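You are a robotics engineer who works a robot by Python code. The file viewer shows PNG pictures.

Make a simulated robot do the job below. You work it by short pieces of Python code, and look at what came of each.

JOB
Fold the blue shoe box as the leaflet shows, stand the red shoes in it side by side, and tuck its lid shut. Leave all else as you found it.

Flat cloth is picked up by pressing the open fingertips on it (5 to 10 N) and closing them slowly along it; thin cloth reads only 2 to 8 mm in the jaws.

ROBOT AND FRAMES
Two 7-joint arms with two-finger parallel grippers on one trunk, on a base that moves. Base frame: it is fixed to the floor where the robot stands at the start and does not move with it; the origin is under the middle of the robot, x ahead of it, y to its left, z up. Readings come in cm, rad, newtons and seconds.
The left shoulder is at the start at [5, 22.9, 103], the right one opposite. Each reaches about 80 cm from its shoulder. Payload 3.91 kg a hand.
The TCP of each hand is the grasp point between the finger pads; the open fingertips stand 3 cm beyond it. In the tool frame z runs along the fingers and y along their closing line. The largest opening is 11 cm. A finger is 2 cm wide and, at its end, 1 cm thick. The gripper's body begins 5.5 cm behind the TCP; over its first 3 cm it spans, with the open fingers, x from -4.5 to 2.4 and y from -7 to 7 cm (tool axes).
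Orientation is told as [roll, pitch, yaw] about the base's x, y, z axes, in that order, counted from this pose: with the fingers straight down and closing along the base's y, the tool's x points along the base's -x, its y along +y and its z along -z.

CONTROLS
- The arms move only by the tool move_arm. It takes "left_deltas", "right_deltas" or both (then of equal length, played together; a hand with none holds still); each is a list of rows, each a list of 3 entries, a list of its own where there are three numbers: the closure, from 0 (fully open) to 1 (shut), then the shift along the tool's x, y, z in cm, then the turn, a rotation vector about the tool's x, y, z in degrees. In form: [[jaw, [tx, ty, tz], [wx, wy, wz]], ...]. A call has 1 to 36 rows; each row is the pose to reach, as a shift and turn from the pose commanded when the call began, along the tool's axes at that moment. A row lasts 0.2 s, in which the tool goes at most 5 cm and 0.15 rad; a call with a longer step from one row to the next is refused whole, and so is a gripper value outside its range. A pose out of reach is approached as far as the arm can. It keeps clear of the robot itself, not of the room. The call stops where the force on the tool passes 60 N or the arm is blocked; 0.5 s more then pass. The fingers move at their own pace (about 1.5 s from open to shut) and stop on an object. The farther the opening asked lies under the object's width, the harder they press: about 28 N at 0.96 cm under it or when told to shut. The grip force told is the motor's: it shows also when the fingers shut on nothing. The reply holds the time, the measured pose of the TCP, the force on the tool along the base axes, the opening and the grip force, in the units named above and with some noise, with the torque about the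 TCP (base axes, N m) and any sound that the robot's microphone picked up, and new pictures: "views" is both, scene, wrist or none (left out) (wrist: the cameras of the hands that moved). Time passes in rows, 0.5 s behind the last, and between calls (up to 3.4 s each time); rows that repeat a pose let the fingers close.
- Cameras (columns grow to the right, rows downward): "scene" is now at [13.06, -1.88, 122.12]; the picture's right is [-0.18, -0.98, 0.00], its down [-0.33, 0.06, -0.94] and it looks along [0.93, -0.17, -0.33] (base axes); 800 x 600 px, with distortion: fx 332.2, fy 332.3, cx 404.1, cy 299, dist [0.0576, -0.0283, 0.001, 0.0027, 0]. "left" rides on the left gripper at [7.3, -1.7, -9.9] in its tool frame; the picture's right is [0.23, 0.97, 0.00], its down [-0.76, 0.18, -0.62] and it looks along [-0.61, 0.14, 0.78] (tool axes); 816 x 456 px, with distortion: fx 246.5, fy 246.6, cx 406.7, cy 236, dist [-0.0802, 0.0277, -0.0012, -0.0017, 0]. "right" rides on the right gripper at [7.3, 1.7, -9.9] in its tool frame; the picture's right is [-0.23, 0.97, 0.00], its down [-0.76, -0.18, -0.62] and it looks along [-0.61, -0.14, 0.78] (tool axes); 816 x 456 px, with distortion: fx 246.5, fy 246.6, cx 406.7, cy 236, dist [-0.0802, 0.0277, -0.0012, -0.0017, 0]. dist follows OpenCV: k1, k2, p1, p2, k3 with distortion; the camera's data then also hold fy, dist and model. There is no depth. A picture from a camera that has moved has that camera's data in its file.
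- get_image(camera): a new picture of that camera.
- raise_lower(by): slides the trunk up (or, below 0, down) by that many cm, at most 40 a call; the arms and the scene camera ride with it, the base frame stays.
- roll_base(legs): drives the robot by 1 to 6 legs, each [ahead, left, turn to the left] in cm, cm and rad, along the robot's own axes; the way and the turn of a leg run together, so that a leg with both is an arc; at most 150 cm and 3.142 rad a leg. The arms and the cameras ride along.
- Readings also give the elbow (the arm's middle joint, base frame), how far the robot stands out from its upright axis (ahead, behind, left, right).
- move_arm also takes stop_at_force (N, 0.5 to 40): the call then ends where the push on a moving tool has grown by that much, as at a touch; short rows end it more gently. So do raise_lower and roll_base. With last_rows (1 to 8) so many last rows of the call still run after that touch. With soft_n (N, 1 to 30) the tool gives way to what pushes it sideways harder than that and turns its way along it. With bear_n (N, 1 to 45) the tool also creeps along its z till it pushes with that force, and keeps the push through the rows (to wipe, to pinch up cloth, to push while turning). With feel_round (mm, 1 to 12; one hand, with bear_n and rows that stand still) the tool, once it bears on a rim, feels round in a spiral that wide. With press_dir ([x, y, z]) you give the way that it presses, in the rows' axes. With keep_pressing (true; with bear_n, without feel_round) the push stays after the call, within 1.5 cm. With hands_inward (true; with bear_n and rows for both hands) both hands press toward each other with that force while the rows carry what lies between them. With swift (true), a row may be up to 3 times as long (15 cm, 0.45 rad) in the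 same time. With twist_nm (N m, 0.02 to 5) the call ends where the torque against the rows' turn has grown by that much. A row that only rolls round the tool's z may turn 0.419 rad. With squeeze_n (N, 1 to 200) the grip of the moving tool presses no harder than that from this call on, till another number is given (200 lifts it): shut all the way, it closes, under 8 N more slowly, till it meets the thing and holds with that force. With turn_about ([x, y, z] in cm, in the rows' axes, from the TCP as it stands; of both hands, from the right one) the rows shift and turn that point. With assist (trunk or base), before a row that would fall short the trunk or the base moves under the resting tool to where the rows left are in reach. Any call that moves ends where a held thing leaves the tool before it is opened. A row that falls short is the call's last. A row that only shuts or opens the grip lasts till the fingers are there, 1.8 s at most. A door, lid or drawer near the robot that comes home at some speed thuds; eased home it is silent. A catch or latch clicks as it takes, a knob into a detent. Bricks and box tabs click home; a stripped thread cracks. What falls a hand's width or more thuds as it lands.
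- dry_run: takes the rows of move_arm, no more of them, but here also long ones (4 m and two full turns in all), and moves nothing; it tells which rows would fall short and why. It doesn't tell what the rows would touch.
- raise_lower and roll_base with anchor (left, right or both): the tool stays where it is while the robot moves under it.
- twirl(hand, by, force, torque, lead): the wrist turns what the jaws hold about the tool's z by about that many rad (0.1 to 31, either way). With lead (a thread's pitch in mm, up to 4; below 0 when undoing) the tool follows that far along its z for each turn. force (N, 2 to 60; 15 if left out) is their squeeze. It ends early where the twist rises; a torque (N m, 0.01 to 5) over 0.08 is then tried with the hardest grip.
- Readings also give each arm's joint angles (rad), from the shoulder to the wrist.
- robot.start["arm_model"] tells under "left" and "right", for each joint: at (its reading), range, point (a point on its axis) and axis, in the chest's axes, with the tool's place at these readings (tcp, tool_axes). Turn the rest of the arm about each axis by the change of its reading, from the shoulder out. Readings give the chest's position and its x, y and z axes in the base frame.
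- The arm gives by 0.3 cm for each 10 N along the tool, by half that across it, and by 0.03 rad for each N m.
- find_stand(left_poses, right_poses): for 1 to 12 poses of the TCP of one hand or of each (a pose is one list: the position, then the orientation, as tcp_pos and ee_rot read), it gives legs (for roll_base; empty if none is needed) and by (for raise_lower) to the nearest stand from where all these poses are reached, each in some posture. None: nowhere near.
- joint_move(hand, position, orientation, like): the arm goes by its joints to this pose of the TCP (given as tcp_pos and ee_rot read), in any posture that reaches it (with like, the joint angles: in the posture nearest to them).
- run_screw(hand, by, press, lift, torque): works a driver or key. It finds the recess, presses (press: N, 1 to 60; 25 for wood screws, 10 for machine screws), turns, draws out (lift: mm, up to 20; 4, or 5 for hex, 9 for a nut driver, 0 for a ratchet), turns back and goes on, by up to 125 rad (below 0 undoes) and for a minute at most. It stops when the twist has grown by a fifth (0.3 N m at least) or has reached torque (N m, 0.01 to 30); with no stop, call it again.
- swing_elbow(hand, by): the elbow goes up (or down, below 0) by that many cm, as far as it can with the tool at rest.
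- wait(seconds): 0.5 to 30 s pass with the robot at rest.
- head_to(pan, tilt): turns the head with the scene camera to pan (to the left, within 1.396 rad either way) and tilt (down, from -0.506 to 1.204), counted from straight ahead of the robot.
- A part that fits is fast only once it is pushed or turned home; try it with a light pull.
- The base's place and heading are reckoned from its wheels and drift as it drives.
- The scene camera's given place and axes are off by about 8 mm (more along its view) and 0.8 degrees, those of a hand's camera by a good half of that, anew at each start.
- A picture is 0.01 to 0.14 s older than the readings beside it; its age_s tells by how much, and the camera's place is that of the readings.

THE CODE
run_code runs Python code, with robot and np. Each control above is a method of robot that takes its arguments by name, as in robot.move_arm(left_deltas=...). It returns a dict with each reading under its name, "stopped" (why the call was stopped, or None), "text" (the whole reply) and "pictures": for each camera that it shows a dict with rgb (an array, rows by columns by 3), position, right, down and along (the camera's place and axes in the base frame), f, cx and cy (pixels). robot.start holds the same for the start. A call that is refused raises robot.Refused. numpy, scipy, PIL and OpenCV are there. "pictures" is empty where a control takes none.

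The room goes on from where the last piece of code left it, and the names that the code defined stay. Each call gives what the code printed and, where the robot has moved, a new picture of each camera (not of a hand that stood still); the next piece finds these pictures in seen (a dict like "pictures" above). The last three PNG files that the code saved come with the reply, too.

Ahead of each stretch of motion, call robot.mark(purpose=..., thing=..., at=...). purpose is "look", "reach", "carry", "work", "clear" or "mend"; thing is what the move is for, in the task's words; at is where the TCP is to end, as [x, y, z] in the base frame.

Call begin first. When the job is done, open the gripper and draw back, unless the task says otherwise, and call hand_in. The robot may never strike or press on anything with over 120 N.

Request:
begin()

```text
The code runs in /workdir/runs/start0.
time: 0.0
left_tcp_pos: [44.38, 19.09, 95.77]
left_ee_rot: [0.002, 0.001, -0.001]
left_ft_force: [-0.2, -0.7, 0.2]
left_moment: [-0.01, 0.03, -0.01]
left_finger_gap: 11.02
left_gripper_force: 0.1
left_joint angles: [1.491, 0.717, -1.08, 1.789, 1.606, -2.011, 1.065]
left_elbow: [29.75, 42.0, 102.17]
right_tcp_pos: [36.79, -19.49, 96.16]
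right_ee_rot: [-0.001, -0.002, 0.0]
right_ft_force: [-0.3, 0.7, 0.4]
right_moment: [-0.01, 0.02, 0.01]
right_finger_gap: 11.02
right_gripper_force: 0.1
right_joint angles: [1.482, 0.84, -1.031, 2.086, -1.379, 2.011, -1.868]
right_elbow: [26.86, -44.79, 102.35]
trunk travel left (down, up): [-25.0, 25.3]
robot x, y, heading: [0.07, -0.07, 0.001]
stands out: [49.0, 29.5, 49.1, 51.7]
chest position: [0.08, 0.07, 102.92]
chest axes: [[1.0, 0.0, 0.0], [0.0, 1.0, 0.0], [0.0, 0.0, 1.0]]
head pan, tilt: [-0.183, 0.342]
at 0 s; pictures: scene, right, left
```

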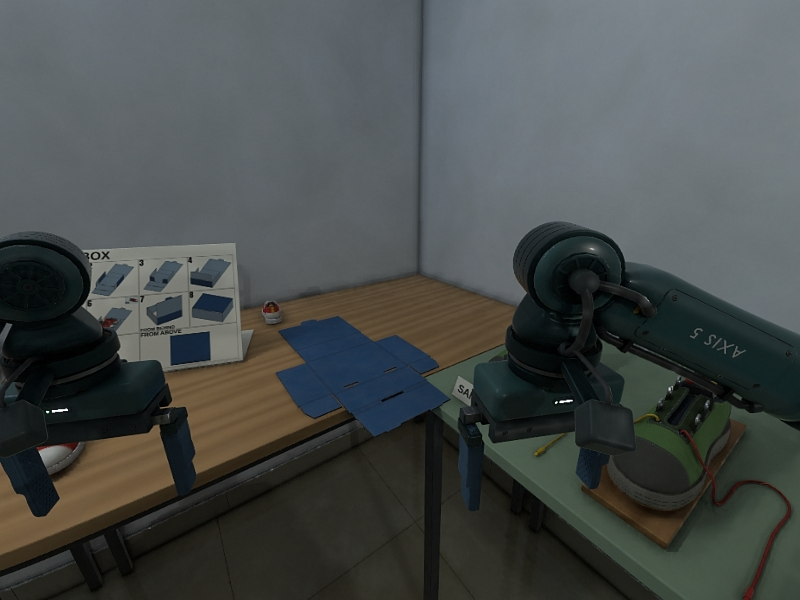

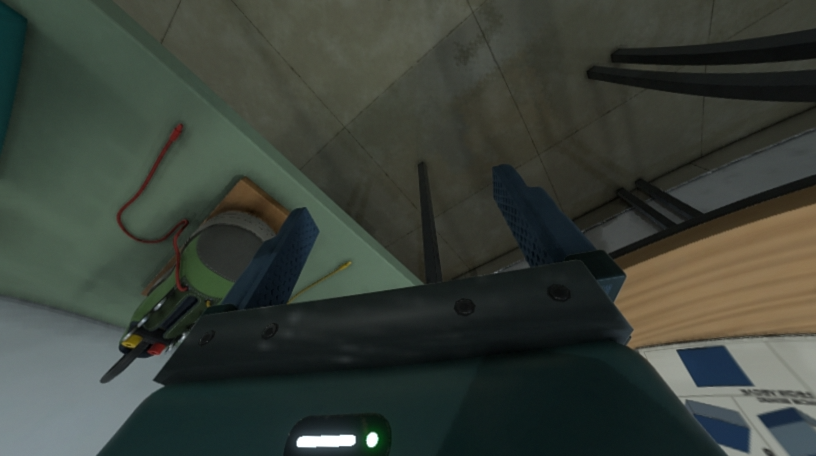

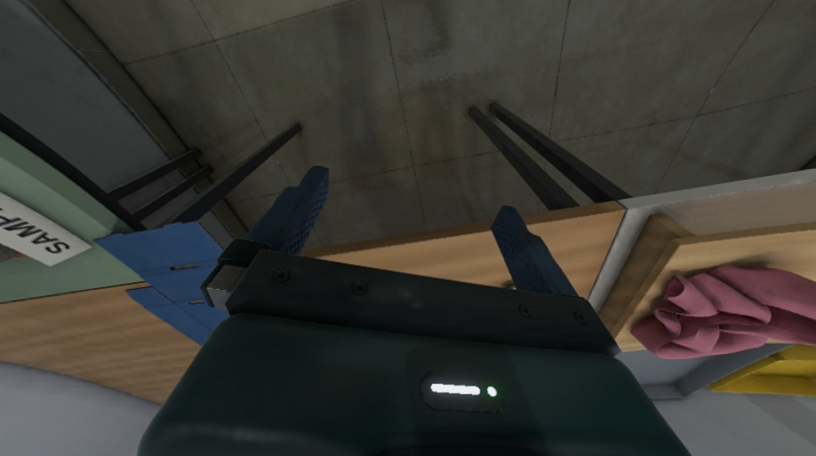

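```python
from PIL import Image
import cv2, json
s=robot.start
print(s.keys())
for k,v in s.items():
    if k not in('pictures','text'): print(k,v)
p=s['pictures']['scene']
print({k:v for k,v in p.items() if k!='rgb'})
im=Image.fromarray(p['rgb'])
im.crop((60,220,300,400)).resize((1200,900),Image.LANCZOS).save('a.png')
im.crop((240,280,480,460)).resize((1200,900),Image.LANCZOS).save('b.png')
```

```text
dict_keys(['stopped', 'text', 'time', 'left_tcp_pos', 'left_ee_rot', 'left_ft_force', 'left_moment', 'left_finger_gap', 'left_gripper_force', 'left_joint angles', 'left_elbow', 'right_tcp_pos', 'right_ee_rot', 'right_ft_force', 'right_moment', 'right_finger_gap', 'right_gripper_force', 'right_joint angles', 'right_elbow', 'trunk travel left (down, up)', 'robot x, y, heading', 'stands out', 'chest position', 'chest axes', 'head pan, tilt', 'pictures', 'arm_model'])
stopped None
time 0.0
left_tcp_pos [44.38, 19.09, 95.77]
left_ee_rot [0.002, 0.001, -0.001]
left_ft_force [-0.2, -0.7, 0.2]
left_moment [-0.01, 0.03, -0.01]
left_finger_gap 11.02
left_gripper_force 0.1
left_joint angles [1.491, 0.717, -1.08, 1.789, 1.606, -2.011, 1.065]
left_elbow [29.75, 42.0, 102.17]
right_tcp_pos [36.79, -19.49, 96.16]
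right_ee_rot [-0.001, -0.002, 0.0]
right_ft_force [-0.3, 0.7, 0.4]
right_moment [-0.01, 0.02, 0.01]
right_finger_gap 11.02
right_gripper_force 0.1
right_joint angles [1.482, 0.84, -1.031, 2.086, -1.379, 2.011, -1.868]
right_elbow [26.86, -44.79, 102.35]
trunk travel left (down, up) [-25.0, 25.3]
robot x, y, heading [0.07, -0.07, 0.001]
stands out [49.0, 29.5, 49.1, 51.7]
chest position [0.08, 0.07, 102.92]
chest axes [[1.0, 0.0, 0.0], [0.0, 1.0, 0.0], [0.0, 0.0, 1.0]]
head pan, tilt [-0.183, 0.342]
arm_model {'left': {'at': [1.48981, 0.71698, -1.08088, 1.78949, 1.60605, -2.0101, 1.06517], 'range': [[-1.15192, 2.96706], [-0.40143, 2.56563], [-2.56563, 2.56563], [0.03491, 2.51327], [-2.86234, 2.86234], [-2.00713, 2.00713], [-3.00197, 3.00197]], 'point': [[5.0, 16.46, 0.0], [5.0, 22.9, 0.0], [11.99, 29.01, -0.57], [29.52, 41.94, -1.05], [35.47, 35.33, 3.1], [44.41, 19.18, 11.77], [44.41, 19.18, 6.27]], 'axis': [[0.0, -1.0, 0.0], [0.081, 0.0, 0.9967], [-0.7513, -0.6571, 0.061], [0.2367, -0.3547, -0.9045], [-0.4384, 0.7918, -0.4252], [-0.8749, -0.4844, 0.0], [0.0, 0.0, 1.0]], 'slides': [False, False, False, False, False, False, False], 'tcp': [44.41, 19.18, -7.23], 'tool_axes': [[-1.0, 0.0, 0.0], [0.0, 1.0, 0.0], [0.0, 0.0, -1.0]]}, 'right': {'at': [1.48248, 0.83898, -1.03149, 2.08637, -1.37864, 2.00992, -1.8675], 'range': [[-1.15192, 2.96706], [-0.40143, 2.56563], [-2.56563, 2.56563], [0.03491, 2.51327], [-2.86234, 2.86234], [-2.00713, 2.00713], [-3.00197, 3.00197]], 'point': [[5.0, -16.46, 0.0], [5.0, -22.9, 0.0], [11.19, -29.82, -0.55], [27.0, -44.81, -0.92], [31.37, -37.23, 3.51], [36.76, -19.57, 12.18], [36.76, -19.57, 6.68]], 'axis': [[0.0, -1.0, 0.0], [-0.0882, 0.0, -0.9961], [0.6657, -0.7439, -0.0589], [-0.3048, -0.3432, 0.8884], [0.2645, 0.8657, 0.4251], [-0.9563, 0.2923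, -0.0002], [0.0002, -0.0001, -1.0]], 'slides': [False, False, False, False, False, False, False], 'tcp': [36.76, -19.58, -6.82], 'tool_axes': [[-1.0, -0.0001, -0.0002], [-0.0001, 1.0, -0.0001], [0.0002, -0.0001, -1.0]]}}
{'position': array([ 13.06,  -1.88, 122.12]), 'right': array([-0.1828, -0.9831,  0.    ]), 'down': array([-0.3291,  0.0612, -0.9423]), 'along': array([ 0.9264, -0.1723, -0.3348]), 'f': 332.2, 'cx': 404.1, 'cy': 299.0, 'fy': 332.3, 'dist': array([ 0.0576, -0.0283,  0.001 ,  0.0027,  0.    ]), 'model': 'radial', 'age_s': 0.026}
at 0 s; pictures: a.png, b.png
```

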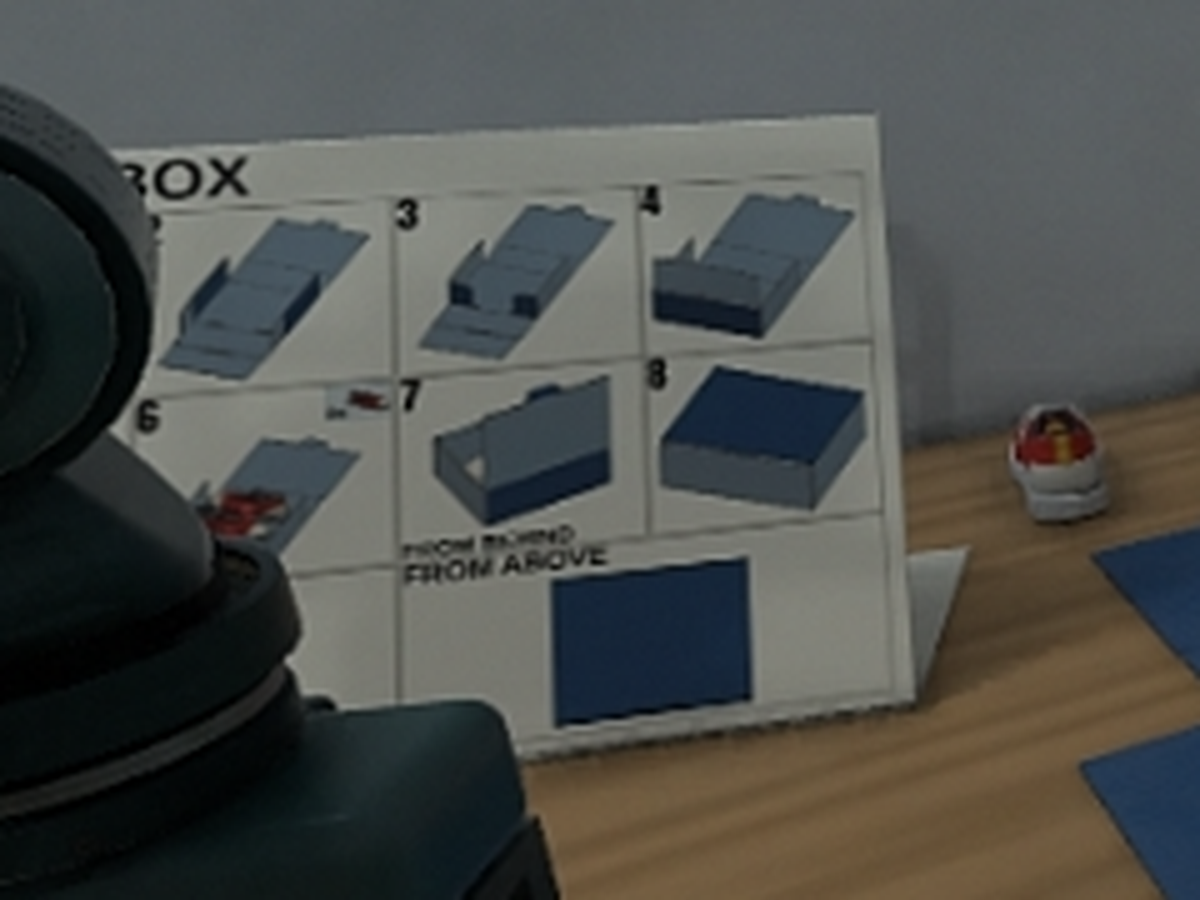

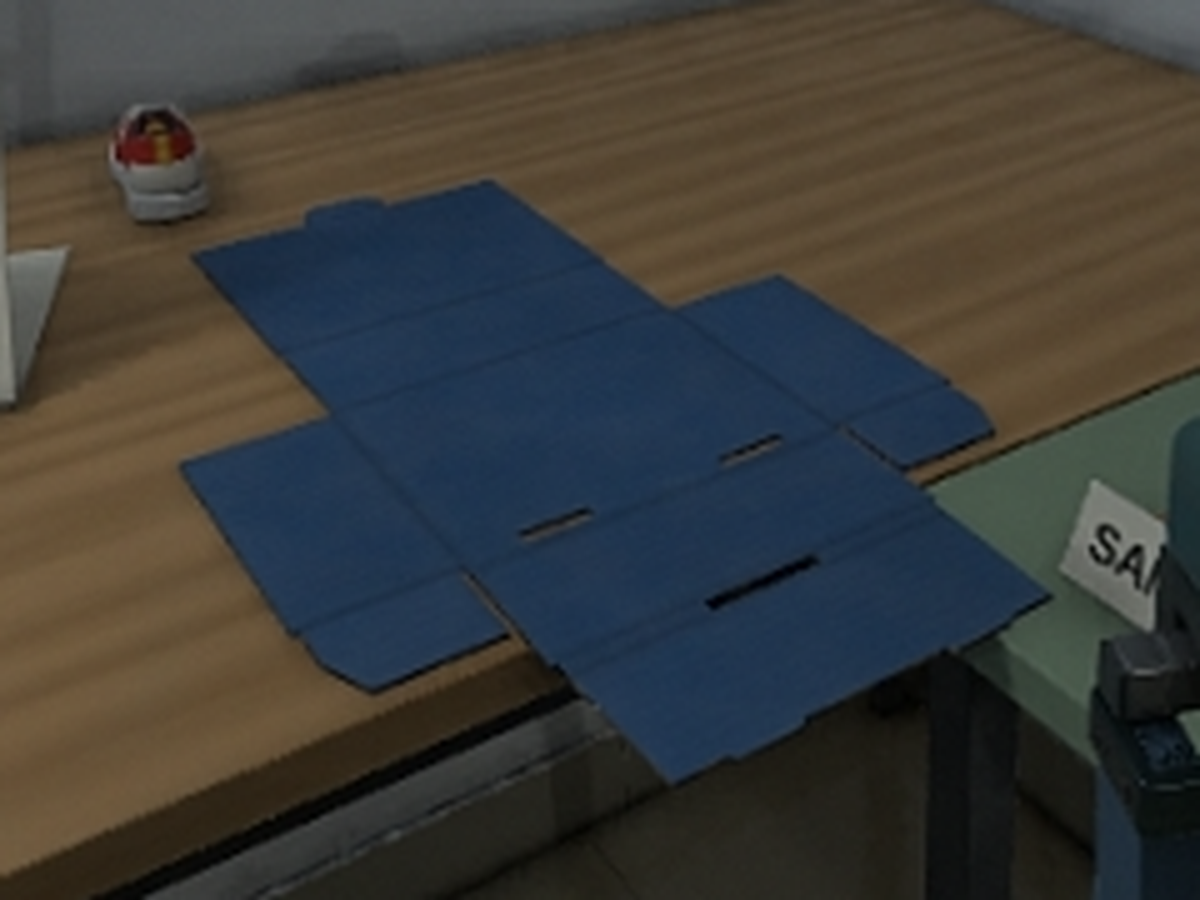

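```python
from scipy.spatial.transform import Rotation as Rot
def cam_K(p): return np.array([[p['f'],0,p['cx']],[0,p.get('fy',p['f']),p['cy']],[0,0,1.]])
def ray(p,uv):
    uv=np.array(uv,float).reshape(-1,1,2)
    n=cv2.undistortPointsIter(uv,cam_K(p),np.array(p['dist'],float),None,None,(cv2.TERM_CRITERIA_COUNT|cv2.TERM_CRITERIA_EPS,50,1e-9)).reshape(-1,2)
    d=n[:,:1]*p['right']+n[:,1:]*p['down']+p['along']
    return d/np.linalg.norm(d,axis=1,keepdims=True)
def onz(p,uv,z):
    d=ray(p,uv); t=(z-p['position'][2])/d[:,2]
    return p['position']+d*t[:,None]
def proj(p,X):
    X=np.array(X,float).reshape(-1,3)-p['position']
    c=np.stack([X@p['right'],X@p['down'],X@p['along']],1)
    return cv2.projectPoints(c,np.zeros(3),np.zeros(3),cam_K(p),np.array(p['dist'],float))[0].reshape(-1,2)
def tri(obs):
    A=np.zeros((3,3));b=np.zeros(3);L=[]
    for p,uv in obs:
        d=ray(p,uv)[0];M=np.eye(3)-np.outer(d,d);A+=M;b+=M@p['position'];L.append((M,p['position']))
    x=np.linalg.solve(A,b)
    return x,[float(np.linalg.norm(M@(x-o))) for M,o in L]
def crop(p,box,sc,name,gain=1.0):
    im=Image.fromarray(np.clip(p['rgb'].astype(float)*gain,0,255).astype(np.uint8)).crop(box)
    im.resize((int(im.width*sc),int(im.height*sc)),Image.BICUBIC).save(name)
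np.set_printoptions(precision=2,suppress=True,linewidth=160)
P0=robot.start['pictures']['scene']
bp=np.array([(192,256),(492,180),(780,275),(995,432),(1052,597),(675,784),(372,692),(180,466),(330,416),(672,310),(465,570),(840,428)])/5+np.array([240,280])-0.5
for z in (70,75,80,85):
    print(z); print(onz(P0,bp,z)[:,:2].T)
robot.mark(purpose="look",thing="leaflet and red shoes",at=[44.4,19.1,95.8])
r=robot.head_to(pan=0.6,tilt=0.55)
P1=r['pictures']['scene']
print(r['text'])
```

```text
70
[[131.6  142.37 120.32  96.81  81.03  71.53  80.03 101.98 106.06 116.23  88.74  98.91]
 [ 23.33   1.74 -18.68 -27.88 -26.28  -6.22   7.03  19.19  11.28 -10.49   2.97 -18.87]]
75
[[120.23 129.97 110.03  88.78  74.51  65.92  73.61  93.45  97.14 106.33  81.48  90.67]
 [ 20.91   1.39 -17.06 -25.39 -23.94  -5.81   6.18  17.17  10.02  -9.66   2.5  -17.24]]
80
[[108.86 117.56  99.74  80.74  67.99  60.31  67.18  84.92  88.21  96.44  74.22  82.43]
 [ 18.49   1.04 -15.45 -22.89 -21.6   -5.39   5.32  15.14   8.76  -8.83   2.04 -15.61]]
85
[[ 97.49 105.16  89.45  72.71  61.47  54.7   60.76  76.39  79.29  86.54  66.96  74.2 ]
 [ 16.07   0.7  -13.84 -20.4  -19.26  -4.97   4.47  13.12   7.49  -8.01   1.57 -13.98]]
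time: 1.5
left_tcp_pos: [44.38, 19.09, 95.77]
left_ee_rot: [0.002, 0.001, -0.001]
left_ft_force: [0.1, 1.1, -0.6]
left_moment: [0.0, -0.01, 0.04]
left_finger_gap: 11.02
left_gripper_force: 0.1
left_joint angles: [1.491, 0.717, -1.08, 1.789, 1.606, -2.011, 1.065]
left_elbow: [29.75, 42.0, 102.17]
right_tcp_pos: [36.79, -19.49, 96.16]
right_ee_rot: [-0.001, -0.002, 0.0]
right_ft_force: [0.5, -0.1, -0.1]
right_moment: [0.02, -0.03, -0.02]
right_finger_gap: 11.02
right_gripper_force: 0.1
right_joint angles: [1.482, 0.84, -1.031, 2.086, -1.379, 2.011, -1.868]
right_elbow: [26.86, -44.79, 102.35]
trunk travel left (down, up): [-25.0, 25.3]
robot x, y, heading: [0.07, -0.07, 0.001]
stands out: [49.0, 29.5, 49.1, 51.7]
chest position: [0.08, 0.07, 102.92]
chest axes: [[1.0, 0.0, 0.0], [0.0, 1.0, 0.0], [0.0, 0.0, 1.0]]
head pan, tilt: [0.6, 0.55]
at 2 s; pictures: scene
```

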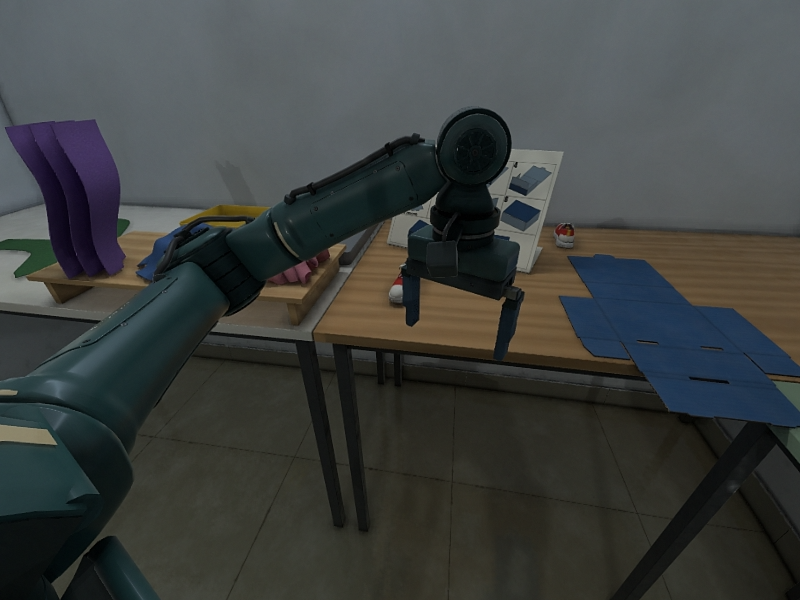

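```python
L0=robot.start['pictures']['left'];R0=robot.start['pictures']['right']
crop(L0,(60,180,300,360),5,'a.png',1.3)
crop(P1,(540,220,800,440),4.5,'b.png',1.3)
print(tri([(P0,bp[5]),(L0,(197,222))]))
print(tri([(P0,bp[4]),(L0,(94,240))]))
print(tri([(P0,bp[6]),(L0,(126,290))]))
for z in (75,78,80):
    print(z,onz(P1,[(313,333),(600,358),(385,222),(790,237),(396,300),(565,247)],z))
    print('green',onz(P0,[(432,403),(687,597),(505,346)],z-2))
```

```text
(array([60.72, -5.44, 79.93]), [0.22565475753993594, 0.22565475753993752])
(array([ 68.47, -21.78,  79.55]), [0.05900570058158401, 0.0590057005815969])
(array([50.8 ,  3.24, 95.14]), [1.902303672950356, 1.902303672950339])
75 [[ 48.31  55.62  75.  ]
 [ 75.11   2.59  75.  ]
 [117.5   88.23  75.  ]
 [184.35 -41.98  75.  ]
 [ 70.01  48.55  75.  ]
 [130.65  21.11  75.  ]]
green [[ 76.37 -20.27  73.  ]
 [ 33.93 -41.39  73.  ]
 [ 99.87 -50.24  73.  ]]
78 [[ 45.82  52.28  78.  ]
 [ 70.85   2.79  78.  ]
 [110.41  82.72  78.  ]
 [172.8  -38.81  78.  ]
 [ 66.08  45.69  78.  ]
 [122.68  20.08  78.  ]]
green [[ 72.5  -19.15  76.  ]
 [ 32.66 -38.98  76.  ]
 [ 94.57 -47.28  76.  ]]
80 [[ 44.17  50.06  80.  ]
 [ 68.     2.92  80.  ]
 [105.68  79.05  80.  ]
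 [165.1  -36.69  80.  ]
 [ 63.46  43.78  80.  ]
 [117.36  19.39  80.  ]]
green [[ 69.92 -18.4   78.  ]
 [ 31.81 -37.37  78.  ]
 [ 91.04 -45.32  78.  ]]
at 2 s; pictures: a.png, b.png
```

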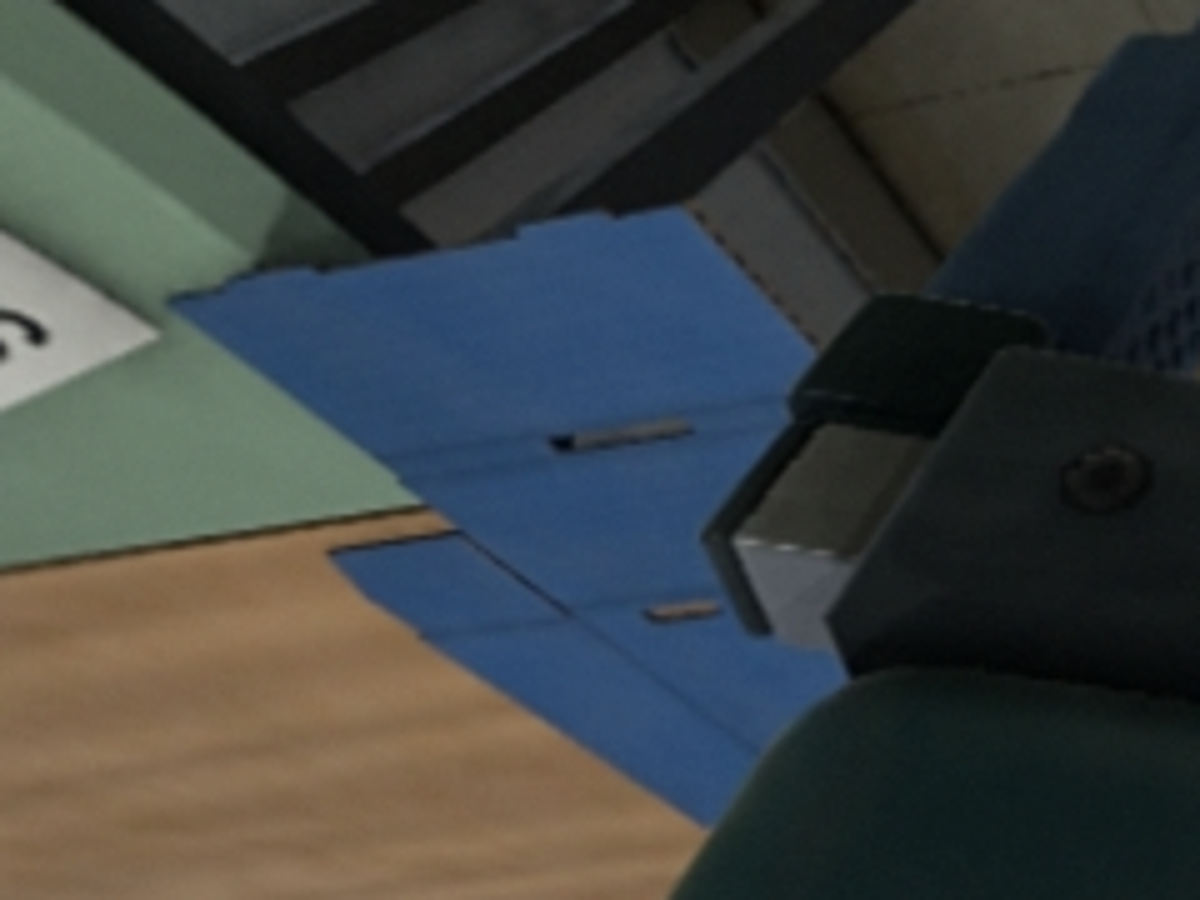

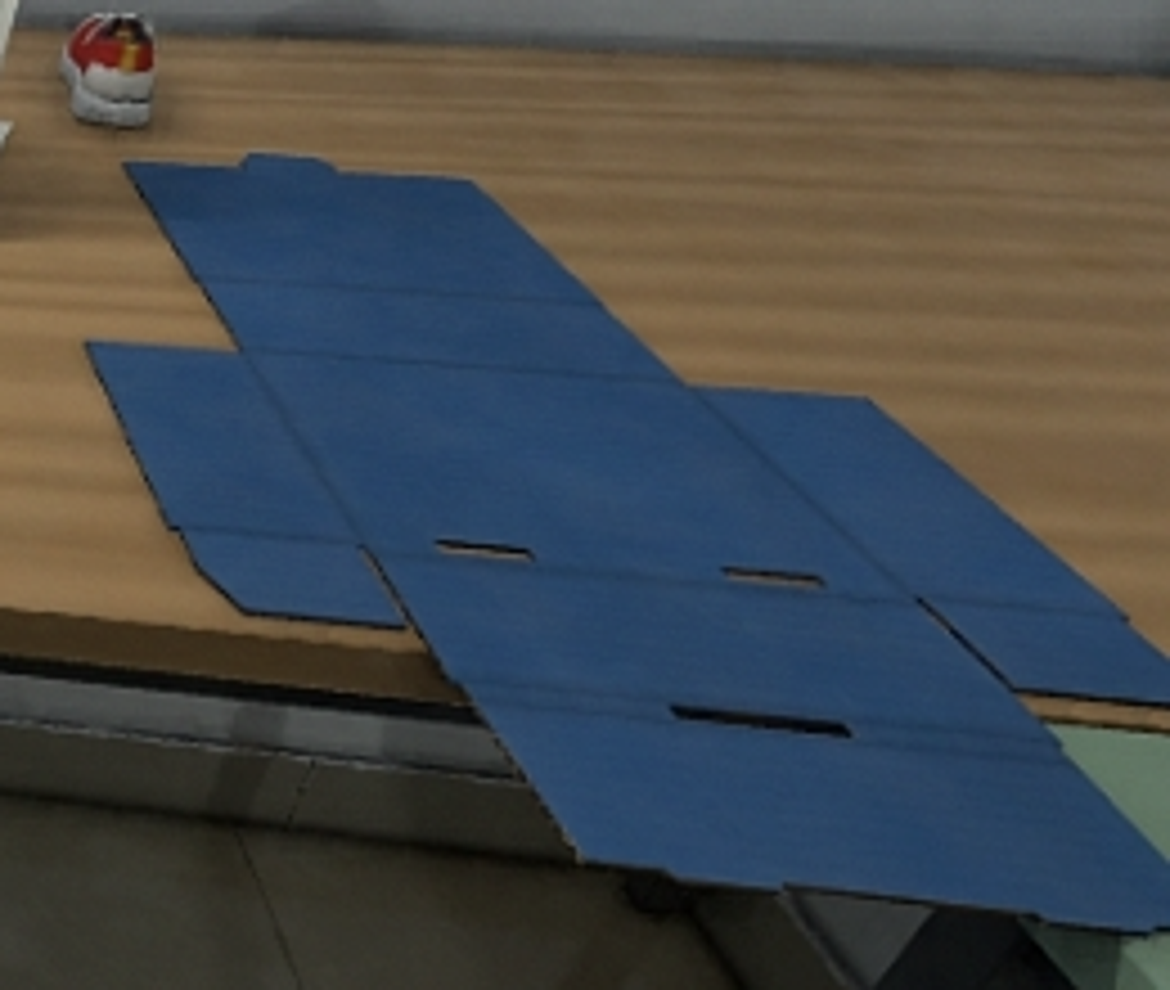

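```python
robot.mark(purpose="look",thing="room for the base beside the blue shoe box",at=[36.8,-19.5,96.2])
r=robot.head_to(pan=-0.35,tilt=1.15)
P2=r['pictures']['scene']
print({k:v for k,v in P2.items() if k!='rgb'})
crop(P2,(0,0,800,600),1.5,'a.png',1.7)
```

```text
{'position': array([  8.94,  -2.19, 114.98]), 'right': array([-0.34, -0.94,  0.  ]), 'down': array([-0.86,  0.31, -0.41]), 'along': array([ 0.38, -0.14, -0.91]), 'f': 332.2, 'cx': 404.1, 'cy': 299.0, 'fy': 332.3, 'dist': array([ 0.06, -0.03,  0.  ,  0.  ,  0.  ]), 'model': 'radial', 'age_s': 0.041}
at 3 s; pictures: scene, a.png
```

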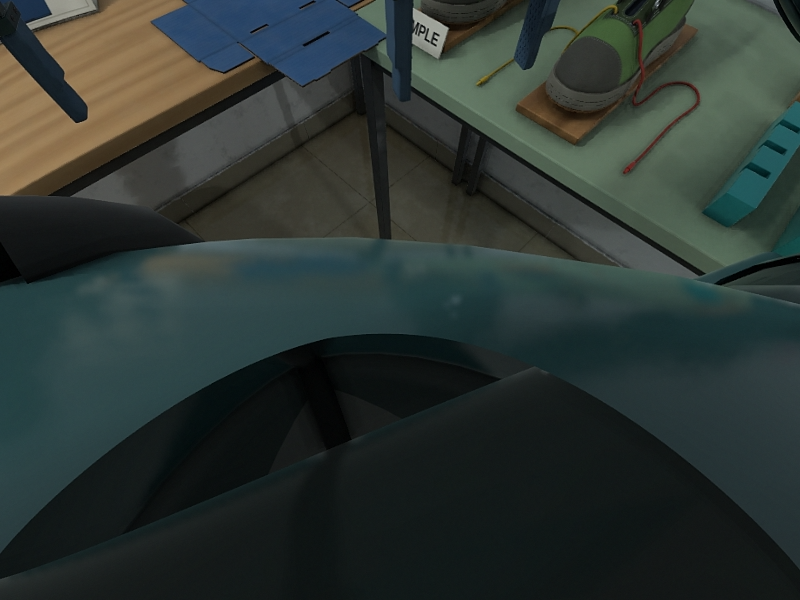

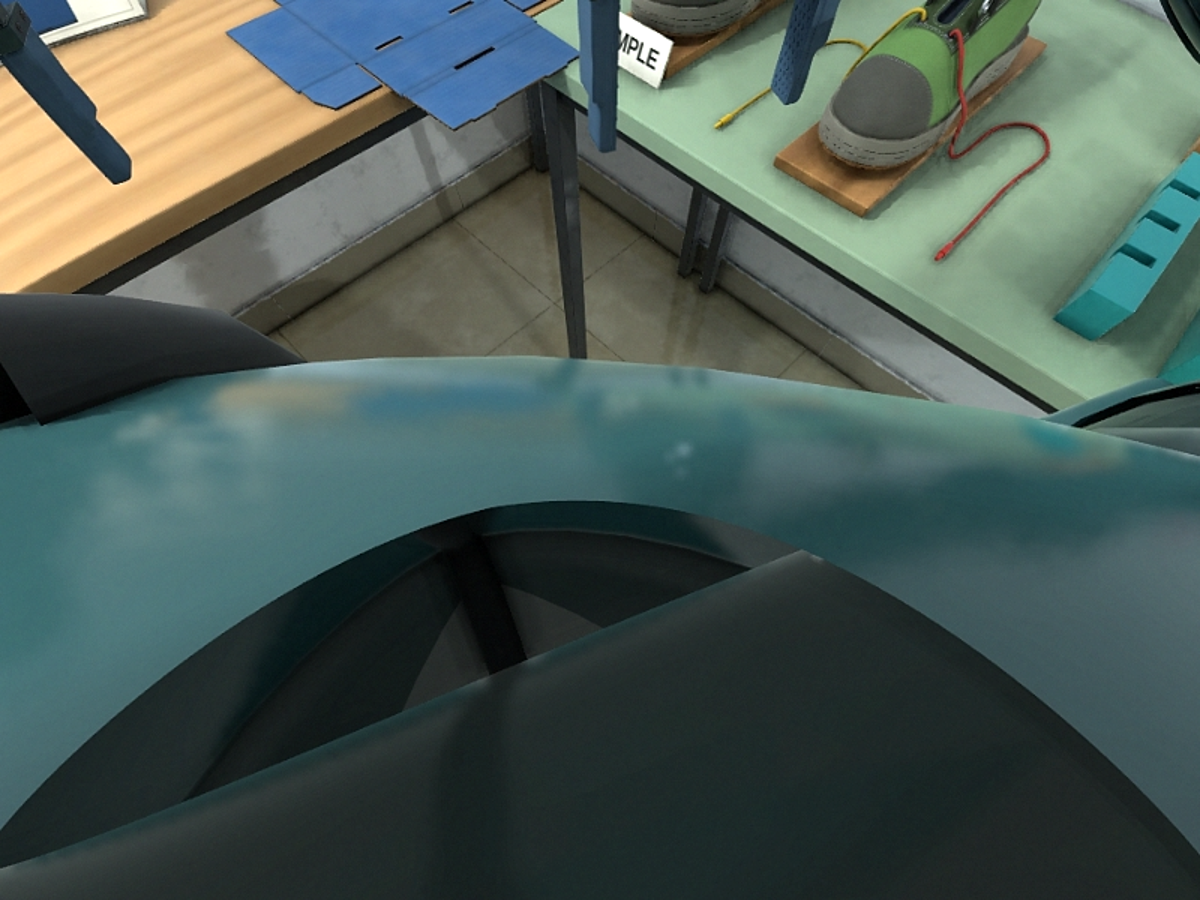

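```python
TH=np.radians(26.0)
U=np.array([np.cos(TH),np.sin(TH),0]);V=np.array([-np.sin(TH),np.cos(TH),0]);Z=np.array([0,0,1.])
def uv(X): X=np.array(X,float); return np.stack([X@U,X@V,X@Z],-1)
def xy(a): a=np.array(a,float); return a[...,0:1]*U+a[...,1:2]*V+a[...,2:3]*Z
def ortho(p,z,ur,vr,sc,grid=10,gain=1.5):
    us=np.arange(ur[1],ur[0],-1/sc);vs=np.arange(vr[1],vr[0],-1/sc)
    UU,VV=np.meshgrid(us,vs,indexing='ij')
    X=xy(np.stack([UU,VV,np.full_like(UU,z)],-1)).reshape(-1,3)-p['position']
    c=np.stack([X@p['right'],X@p['down'],X@p['along']],1)
    x=c[:,0]/c[:,2];y=c[:,1]/c[:,2];k1,k2,p1,p2,k3=p['dist'];r2=x*x+y*y
    f=1+k1*r2+k2*r2*r2
    px=(x*f+2*p1*x*y+p2*(r2+2*x*x))*p['f']+p['cx'];py=(y*f+p1*(r2+2*y*y)+2*p2*x*y)*p['fy']+p['cy']
    bad=(c[:,2]<=0)|(r2>(2.6 if p['f']>300 else 5));px[bad]=-10
    im=cv2.remap(p['rgb'],px.reshape(UU.shape).astype(np.float32),py.reshape(UU.shape).astype(np.float32),cv2.INTER_CUBIC)
    im=np.clip(im*float(gain),0,255).astype(np.uint8)
    if grid:
        ov=im.copy()
        for u in np.arange(np.ceil(ur[0]/grid)*grid,ur[1],grid):
            r=int(round((ur[1]-u)*sc));cv2.line(ov,(0,r),(im.shape[1],r),(255,255,0),1);cv2.putText(im,'%g'%u,(2,r-2),0,0.45,(255,255,255),1);cv2.putText(ov,'%g'%u,(2,r-2),0,0.45,(255,255,255),1)
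        for v in np.arange(np.ceil(vr[0]/grid)*grid,vr[1],grid):
            c_=int(round((vr[1]-v)*sc));cv2.line(ov,(c_,0),(c_,im.shape[0]),(255,255,0),1);cv2.putText(im,'%g'%v,(c_+2,12),0,0.45,(255,255,255),1);cv2.putText(ov,'%g'%v,(c_+2,12),0,0.45,(255,255,255),1)
        im=cv2.addWeighted(im,0.7,ov,0.3,0)
    return im
def save(im,n): Image.fromarray(im).save(n)
save(ortho(P0,79.7,(0,140),(-100,40),7),'a.png')
save(ortho(P1,79.7,(0,140),(-100,40),7),'b.png')
save(ortho(R0,79.7,(-30,110),(-100,40),7),'c.png')
print(uv(tri([(P0,(535,455)),(R0,(350,263))])[0]),uv(tri([(P2,(625,172)),(R0,(181,124))])[0]),uv(tri([(P2,(576,143)),(R0,(243,176))])[0]))
```

```text
[ 38.64 -60.41  70.19] [  9.41 -49.35  81.78] [ 16.37 -48.81  82.57]
at 3 s; pictures: a.png, b.png, c.png
```

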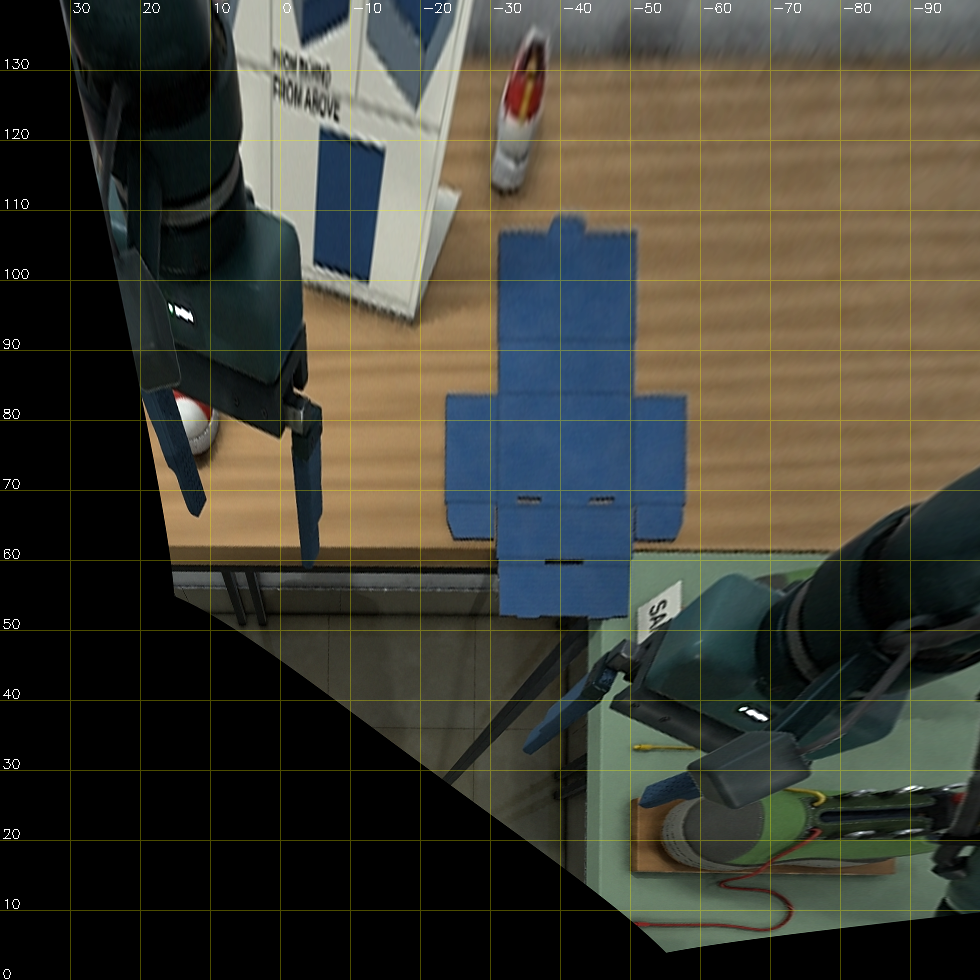

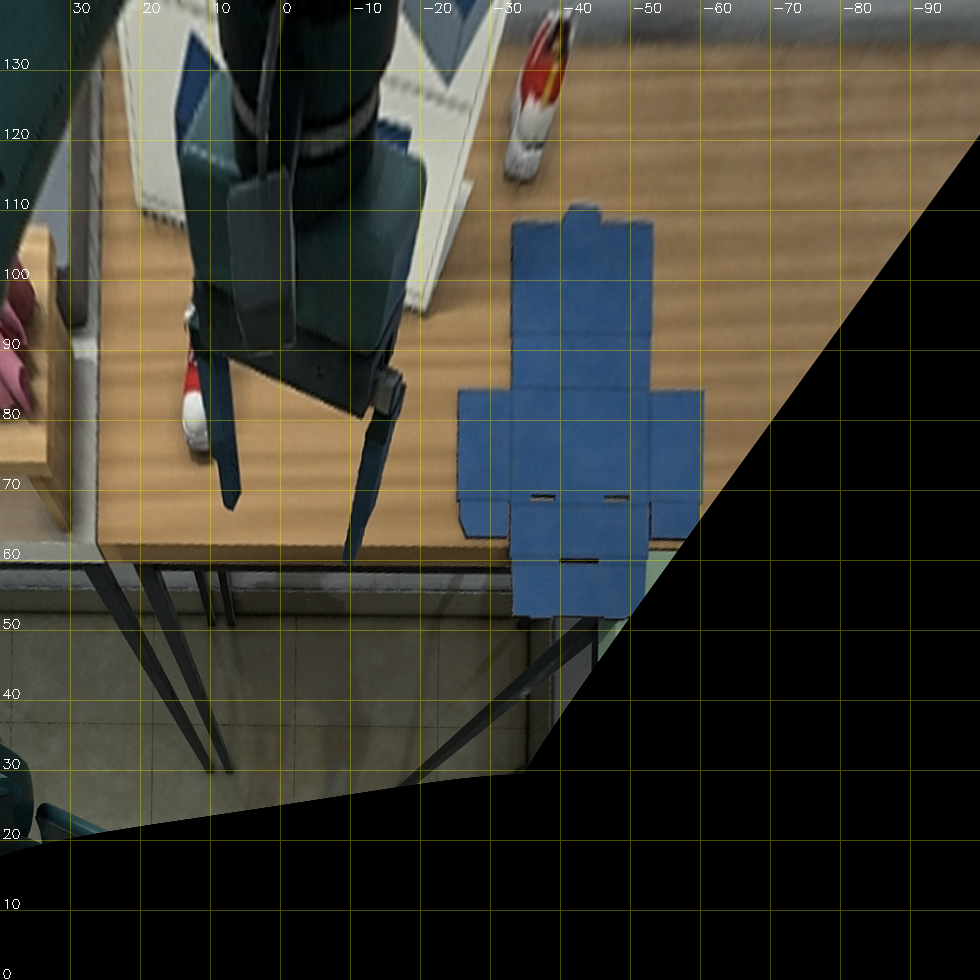

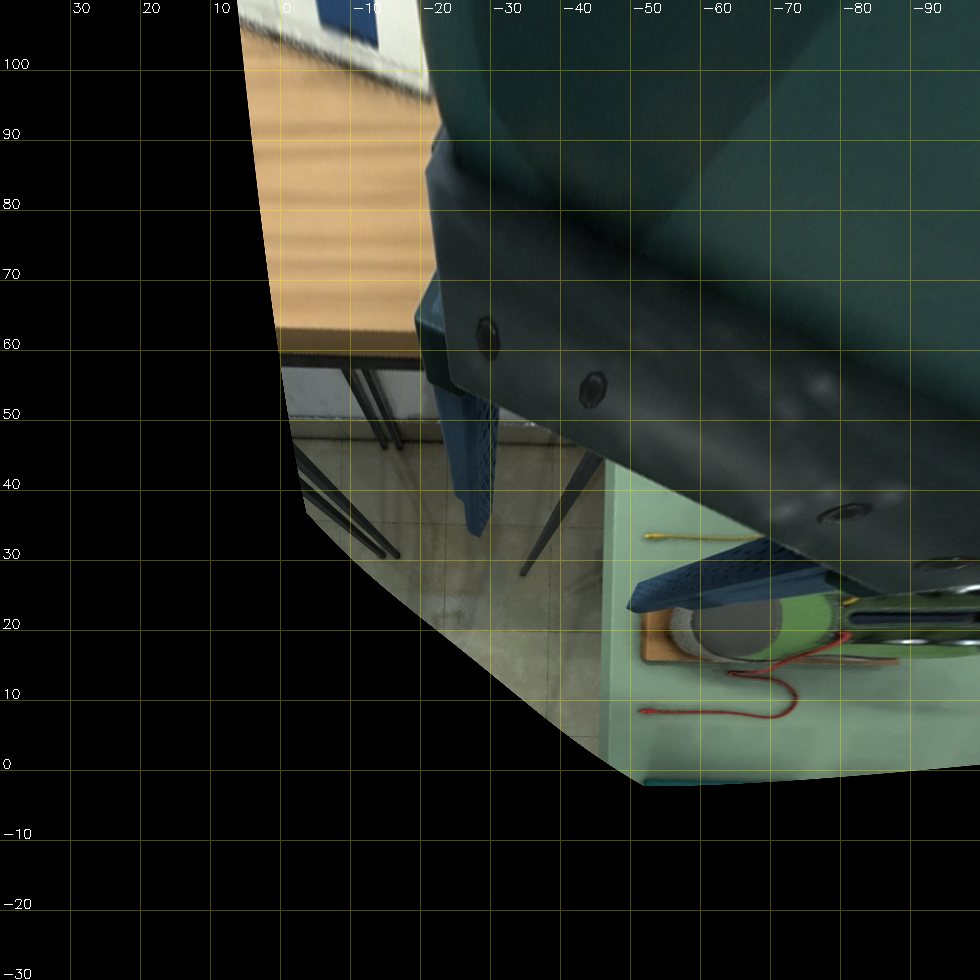

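```python
for nm,p in(('R',R0),('L',L0)):
    for z in (5,20,35):
        print(nm,z,onz(p,[(x,0) for x in range(0,817,102)],z)[:,:2].T.round(0).tolist())
crop(R0,(0,0,816,200),1.5,'a.png',2.0)
r=robot.dry_run(right_deltas=[[0,[-10,0,5],[0,0,0]]])
print(r)
print(robot.find_stand(left_poses=[[75,5,85,0,0,0.45]],right_poses=[[85,-18,85,0,0,0.45]]))
```

```text
R 5 [[-4.0, -1.0, 4.0, 11.0, 18.0, 25.0, 32.0, 41.0, 50.0], [-132.0, -105.0, -76.0, -45.0, -15.0, 16.0, 46.0, 75.0, 100.0]]
R 20 [[1.0, 3.0, 8.0, 14.0, 20.0, 26.0, 32.0, 39.0, 47.0], [-115.0, -92.0, -67.0, -41.0, -15.0, 11.0, 37.0, 61.0, 82.0]]
R 35 [[6.0, 8.0, 12.0, 16.0, 21.0, 26.0, 31.0, 37.0, 44.0], [-98.0, -79.0, -59.0, -37.0, -16.0, 6.0, 27.0, 47.0, 65.0]]
L 5 [[57.0, 48.0, 40.0, 33.0, 26.0, 18.0, 11.0, 6.0, 3.0], [-99.0, -74.0, -45.0, -15.0, 15.0, 45.0, 76.0, 105.0, 131.0]]
L 20 [[54.0, 46.0, 39.0, 33.0, 27.0, 21.0, 15.0, 11.0, 8.0], [-81.0, -60.0, -36.0, -10.0, 15.0, 41.0, 67.0, 92.0, 114.0]]
L 35 [[51.0, 45.0, 39.0, 34.0, 29.0, 24.0, 19.0, 15.0, 13.0], [-64.0, -47.0, -27.0, -5.0, 16.0, 37.0, 58.0, 79.0, 97.0]]
{'stopped': None, 'text': 'every row is in reach', 'every row is in reach': '', 'pictures': {}}
{'stopped': None, 'text': 'legs: [[37.5, 0.0, 0.0]]\nby: 0.0', 'legs': [[37.5, 0.0, 0.0]], 'by': 0.0, 'pictures': {}}
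at 3 s; pictures: scene, a.png
```

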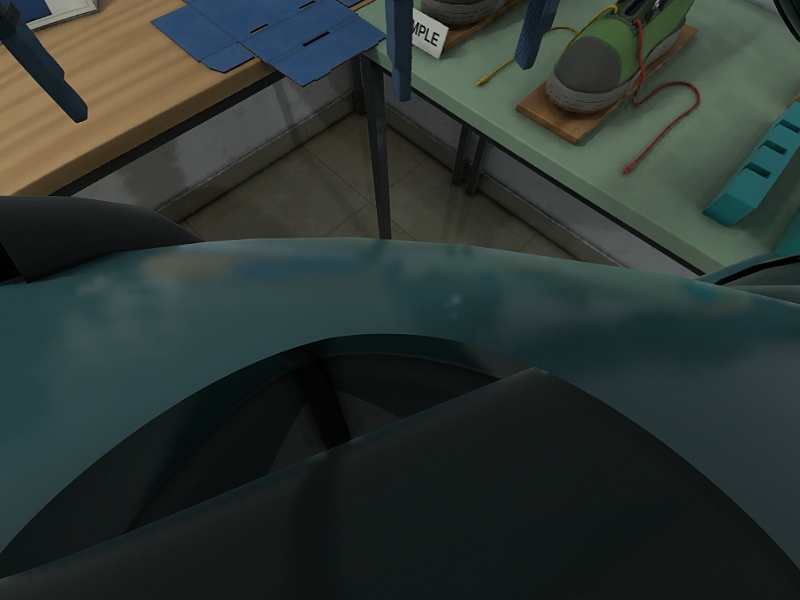

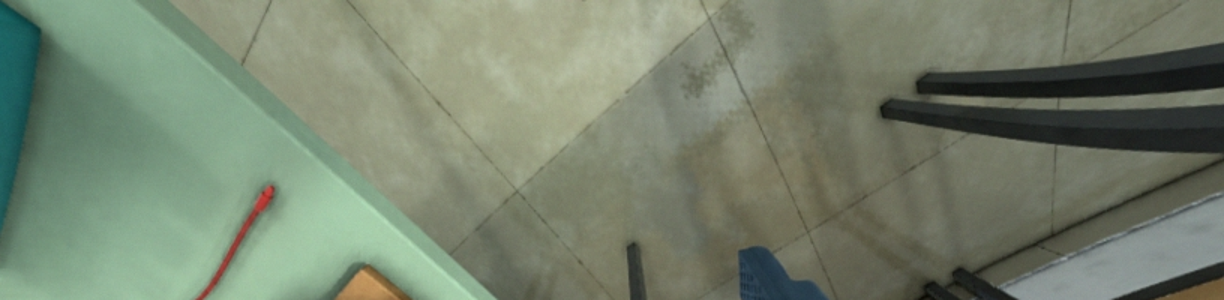

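```python
print('green shoe top',uv(tri([(P0,(690,378)),(R0,(122,347))])[0]))
tgt=xy([13,-19,0]);hd=np.radians(21)
robot.mark(purpose="reach",thing="blue shoe box",at=[60.0,-16.0,108.0])
r=robot.raise_lower(by=12)
# one arc: chord turned back by half the turn
c=tgt[:2]-np.array([0.07,-0.07]);h=hd/2;k=h/np.sin(h)
a=k*(c[0]*np.cos(h)+c[1]*np.sin(h));l=k*(-c[0]*np.sin(h)+c[1]*np.cos(h))
print(a,l)
r=robot.roll_base(legs=[[float(a),float(l),float(hd)]])
print(r['text'])
r=robot.head_to(pan=0.0,tilt=0.72)
P3=r['pictures']['scene'];S=r
print(uv([*r['robot x, y, heading'][:2],0]))
save(ortho(P3,79.7,(30,140),(-80,40),8),'a.png')
```

```text
green shoe top [ 19.21 -59.11  97.49]
17.64726578138065 -14.836199384192497
time: 7.5
left_tcp_pos: [55.06, 22.57, 107.75]
left_ee_rot: [-0.001, 0.002, 0.36]
left_ft_force: [-0.3, 0.3, -1.0]
left_moment: [-0.01, -0.03, 0.02]
left_finger_gap: 11.02
left_gripper_force: 0.1
left_joint angles: [1.485, 0.716, -1.077, 1.791, 1.602, -2.011, 1.065]
left_elbow: [33.04, 38.58, 113.76]
right_tcp_pos: [61.51, -16.42, 108.11]
right_ee_rot: [-0.001, 0.001, 0.359]
right_ft_force: [0.3, -0.2, 0.3]
right_moment: [0.0, -0.02, 0.01]
right_finger_gap: 11.02
right_gripper_force: 0.0
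right_joint angles: [1.48, 0.84, -1.033, 2.089, -1.381, 2.007, -1.868]
right_elbow: [61.05, -43.46, 114.06]
trunk travel left (down, up): [-37.1, 13.2]
robot x, y, heading: [20.09, -11.02, 0.359]
stands out: [49.1, 29.5, 49.1, 51.8]
chest position: [20.24, -11.04, 115.12]
chest axes: [[0.9361, 0.3518, -0.0002], [-0.3518, 0.9361, 0.0001], [0.0003, 0.0, 1.0]]
head pan, tilt: [-0.349, 1.148]
[ 13.26 -18.74   0.  ]
at 9 s; pictures: scene, right, left, a.png
```

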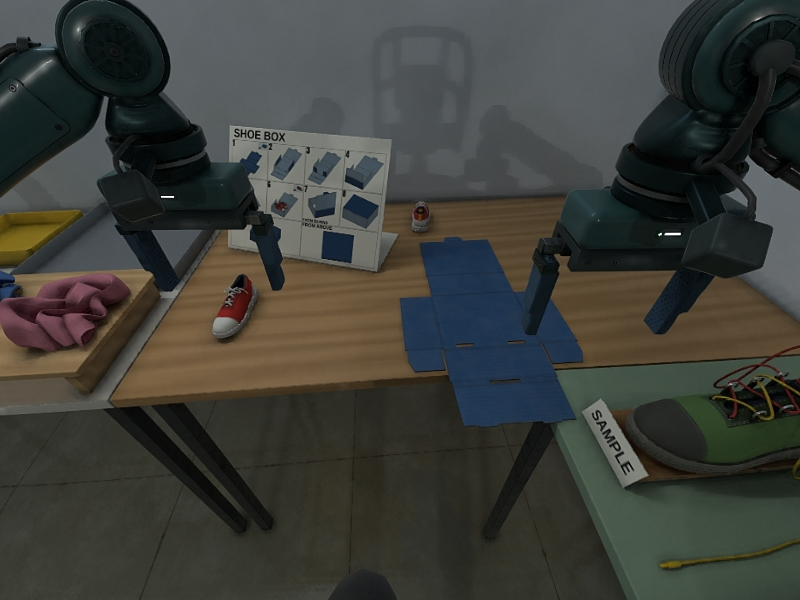

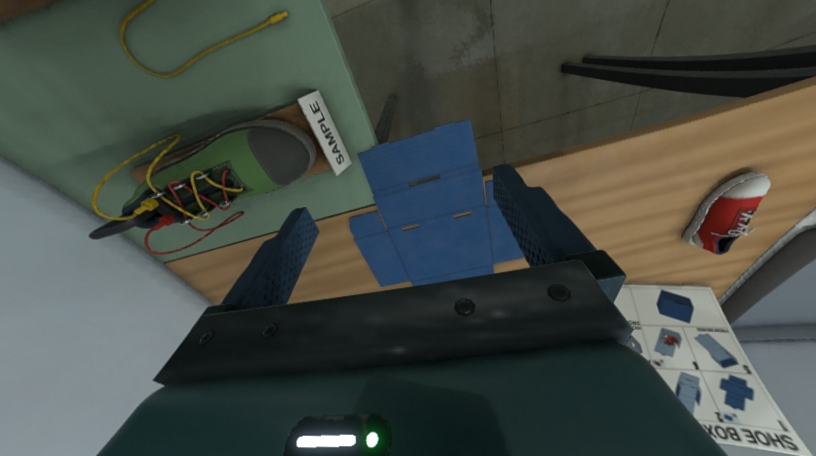

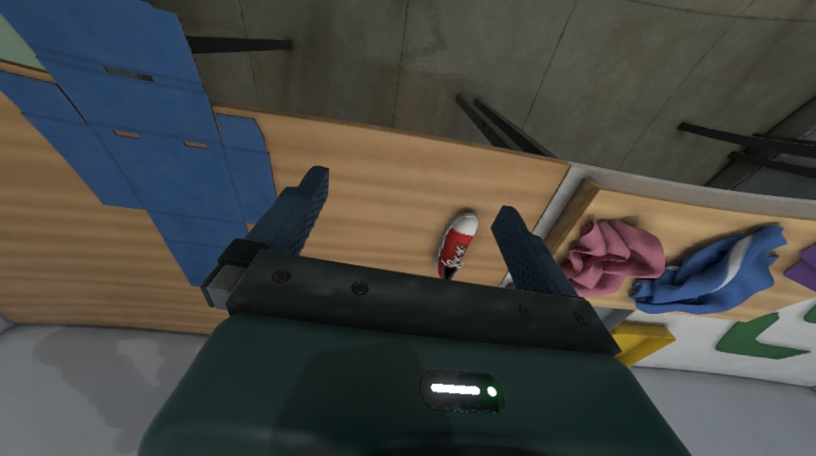

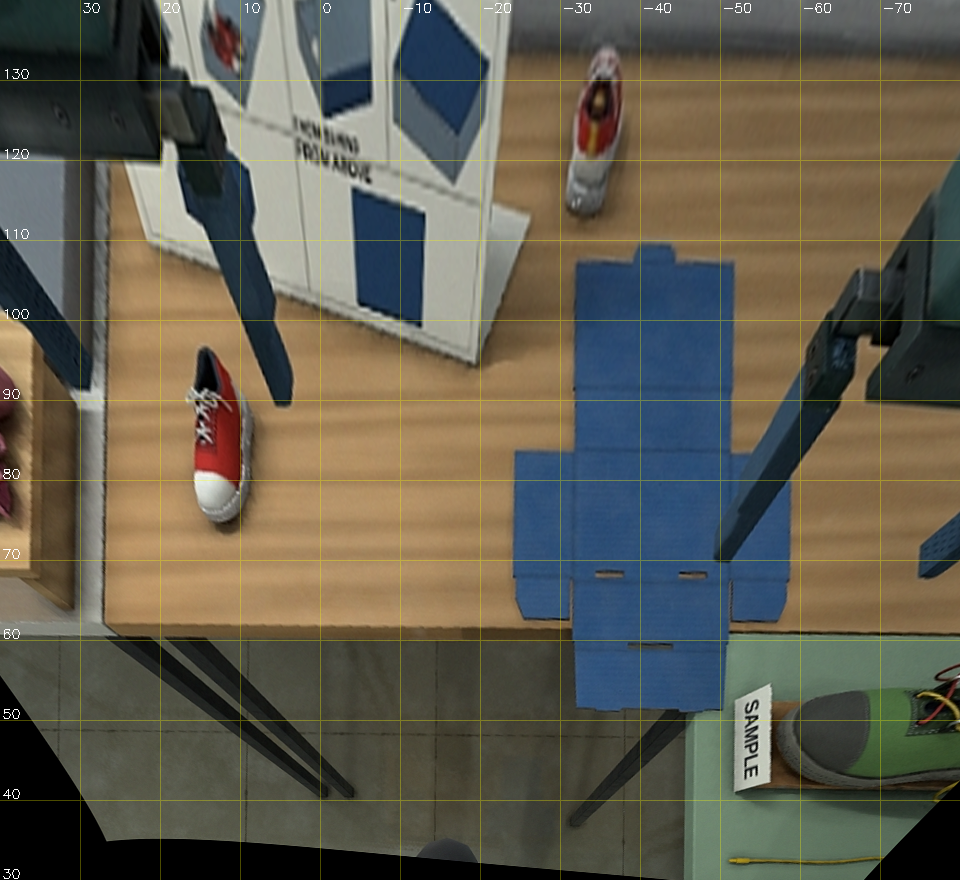

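```python
def grab(cam,n=6):
    ps=[robot.get_image(camera=cam)['pictures'][cam] for _ in range(n)]
    p=dict(ps[-1]);p['rgb']=np.mean([q['rgb'].astype(np.float32) for q in ps],0).round().astype(np.uint8)
    for k in('position','right','down','along'): p[k]=np.mean([q[k] for q in ps],0)
    return p
P3=grab('scene');R3=grab('right');L3=grab('left')
crop(P3,(220,115,400,275),6.5,'a.png',1.5)
im=Image.fromarray(R3['rgb']).crop((620,275,816,456)).rotate(180).resize((1176,1086),Image.BICUBIC);im.save('b.png')
crop(P3,(385,190,600,435),4.5,'c.png',1.6)
```

```text
at 9 s; pictures: a.png, b.png, c.png
```

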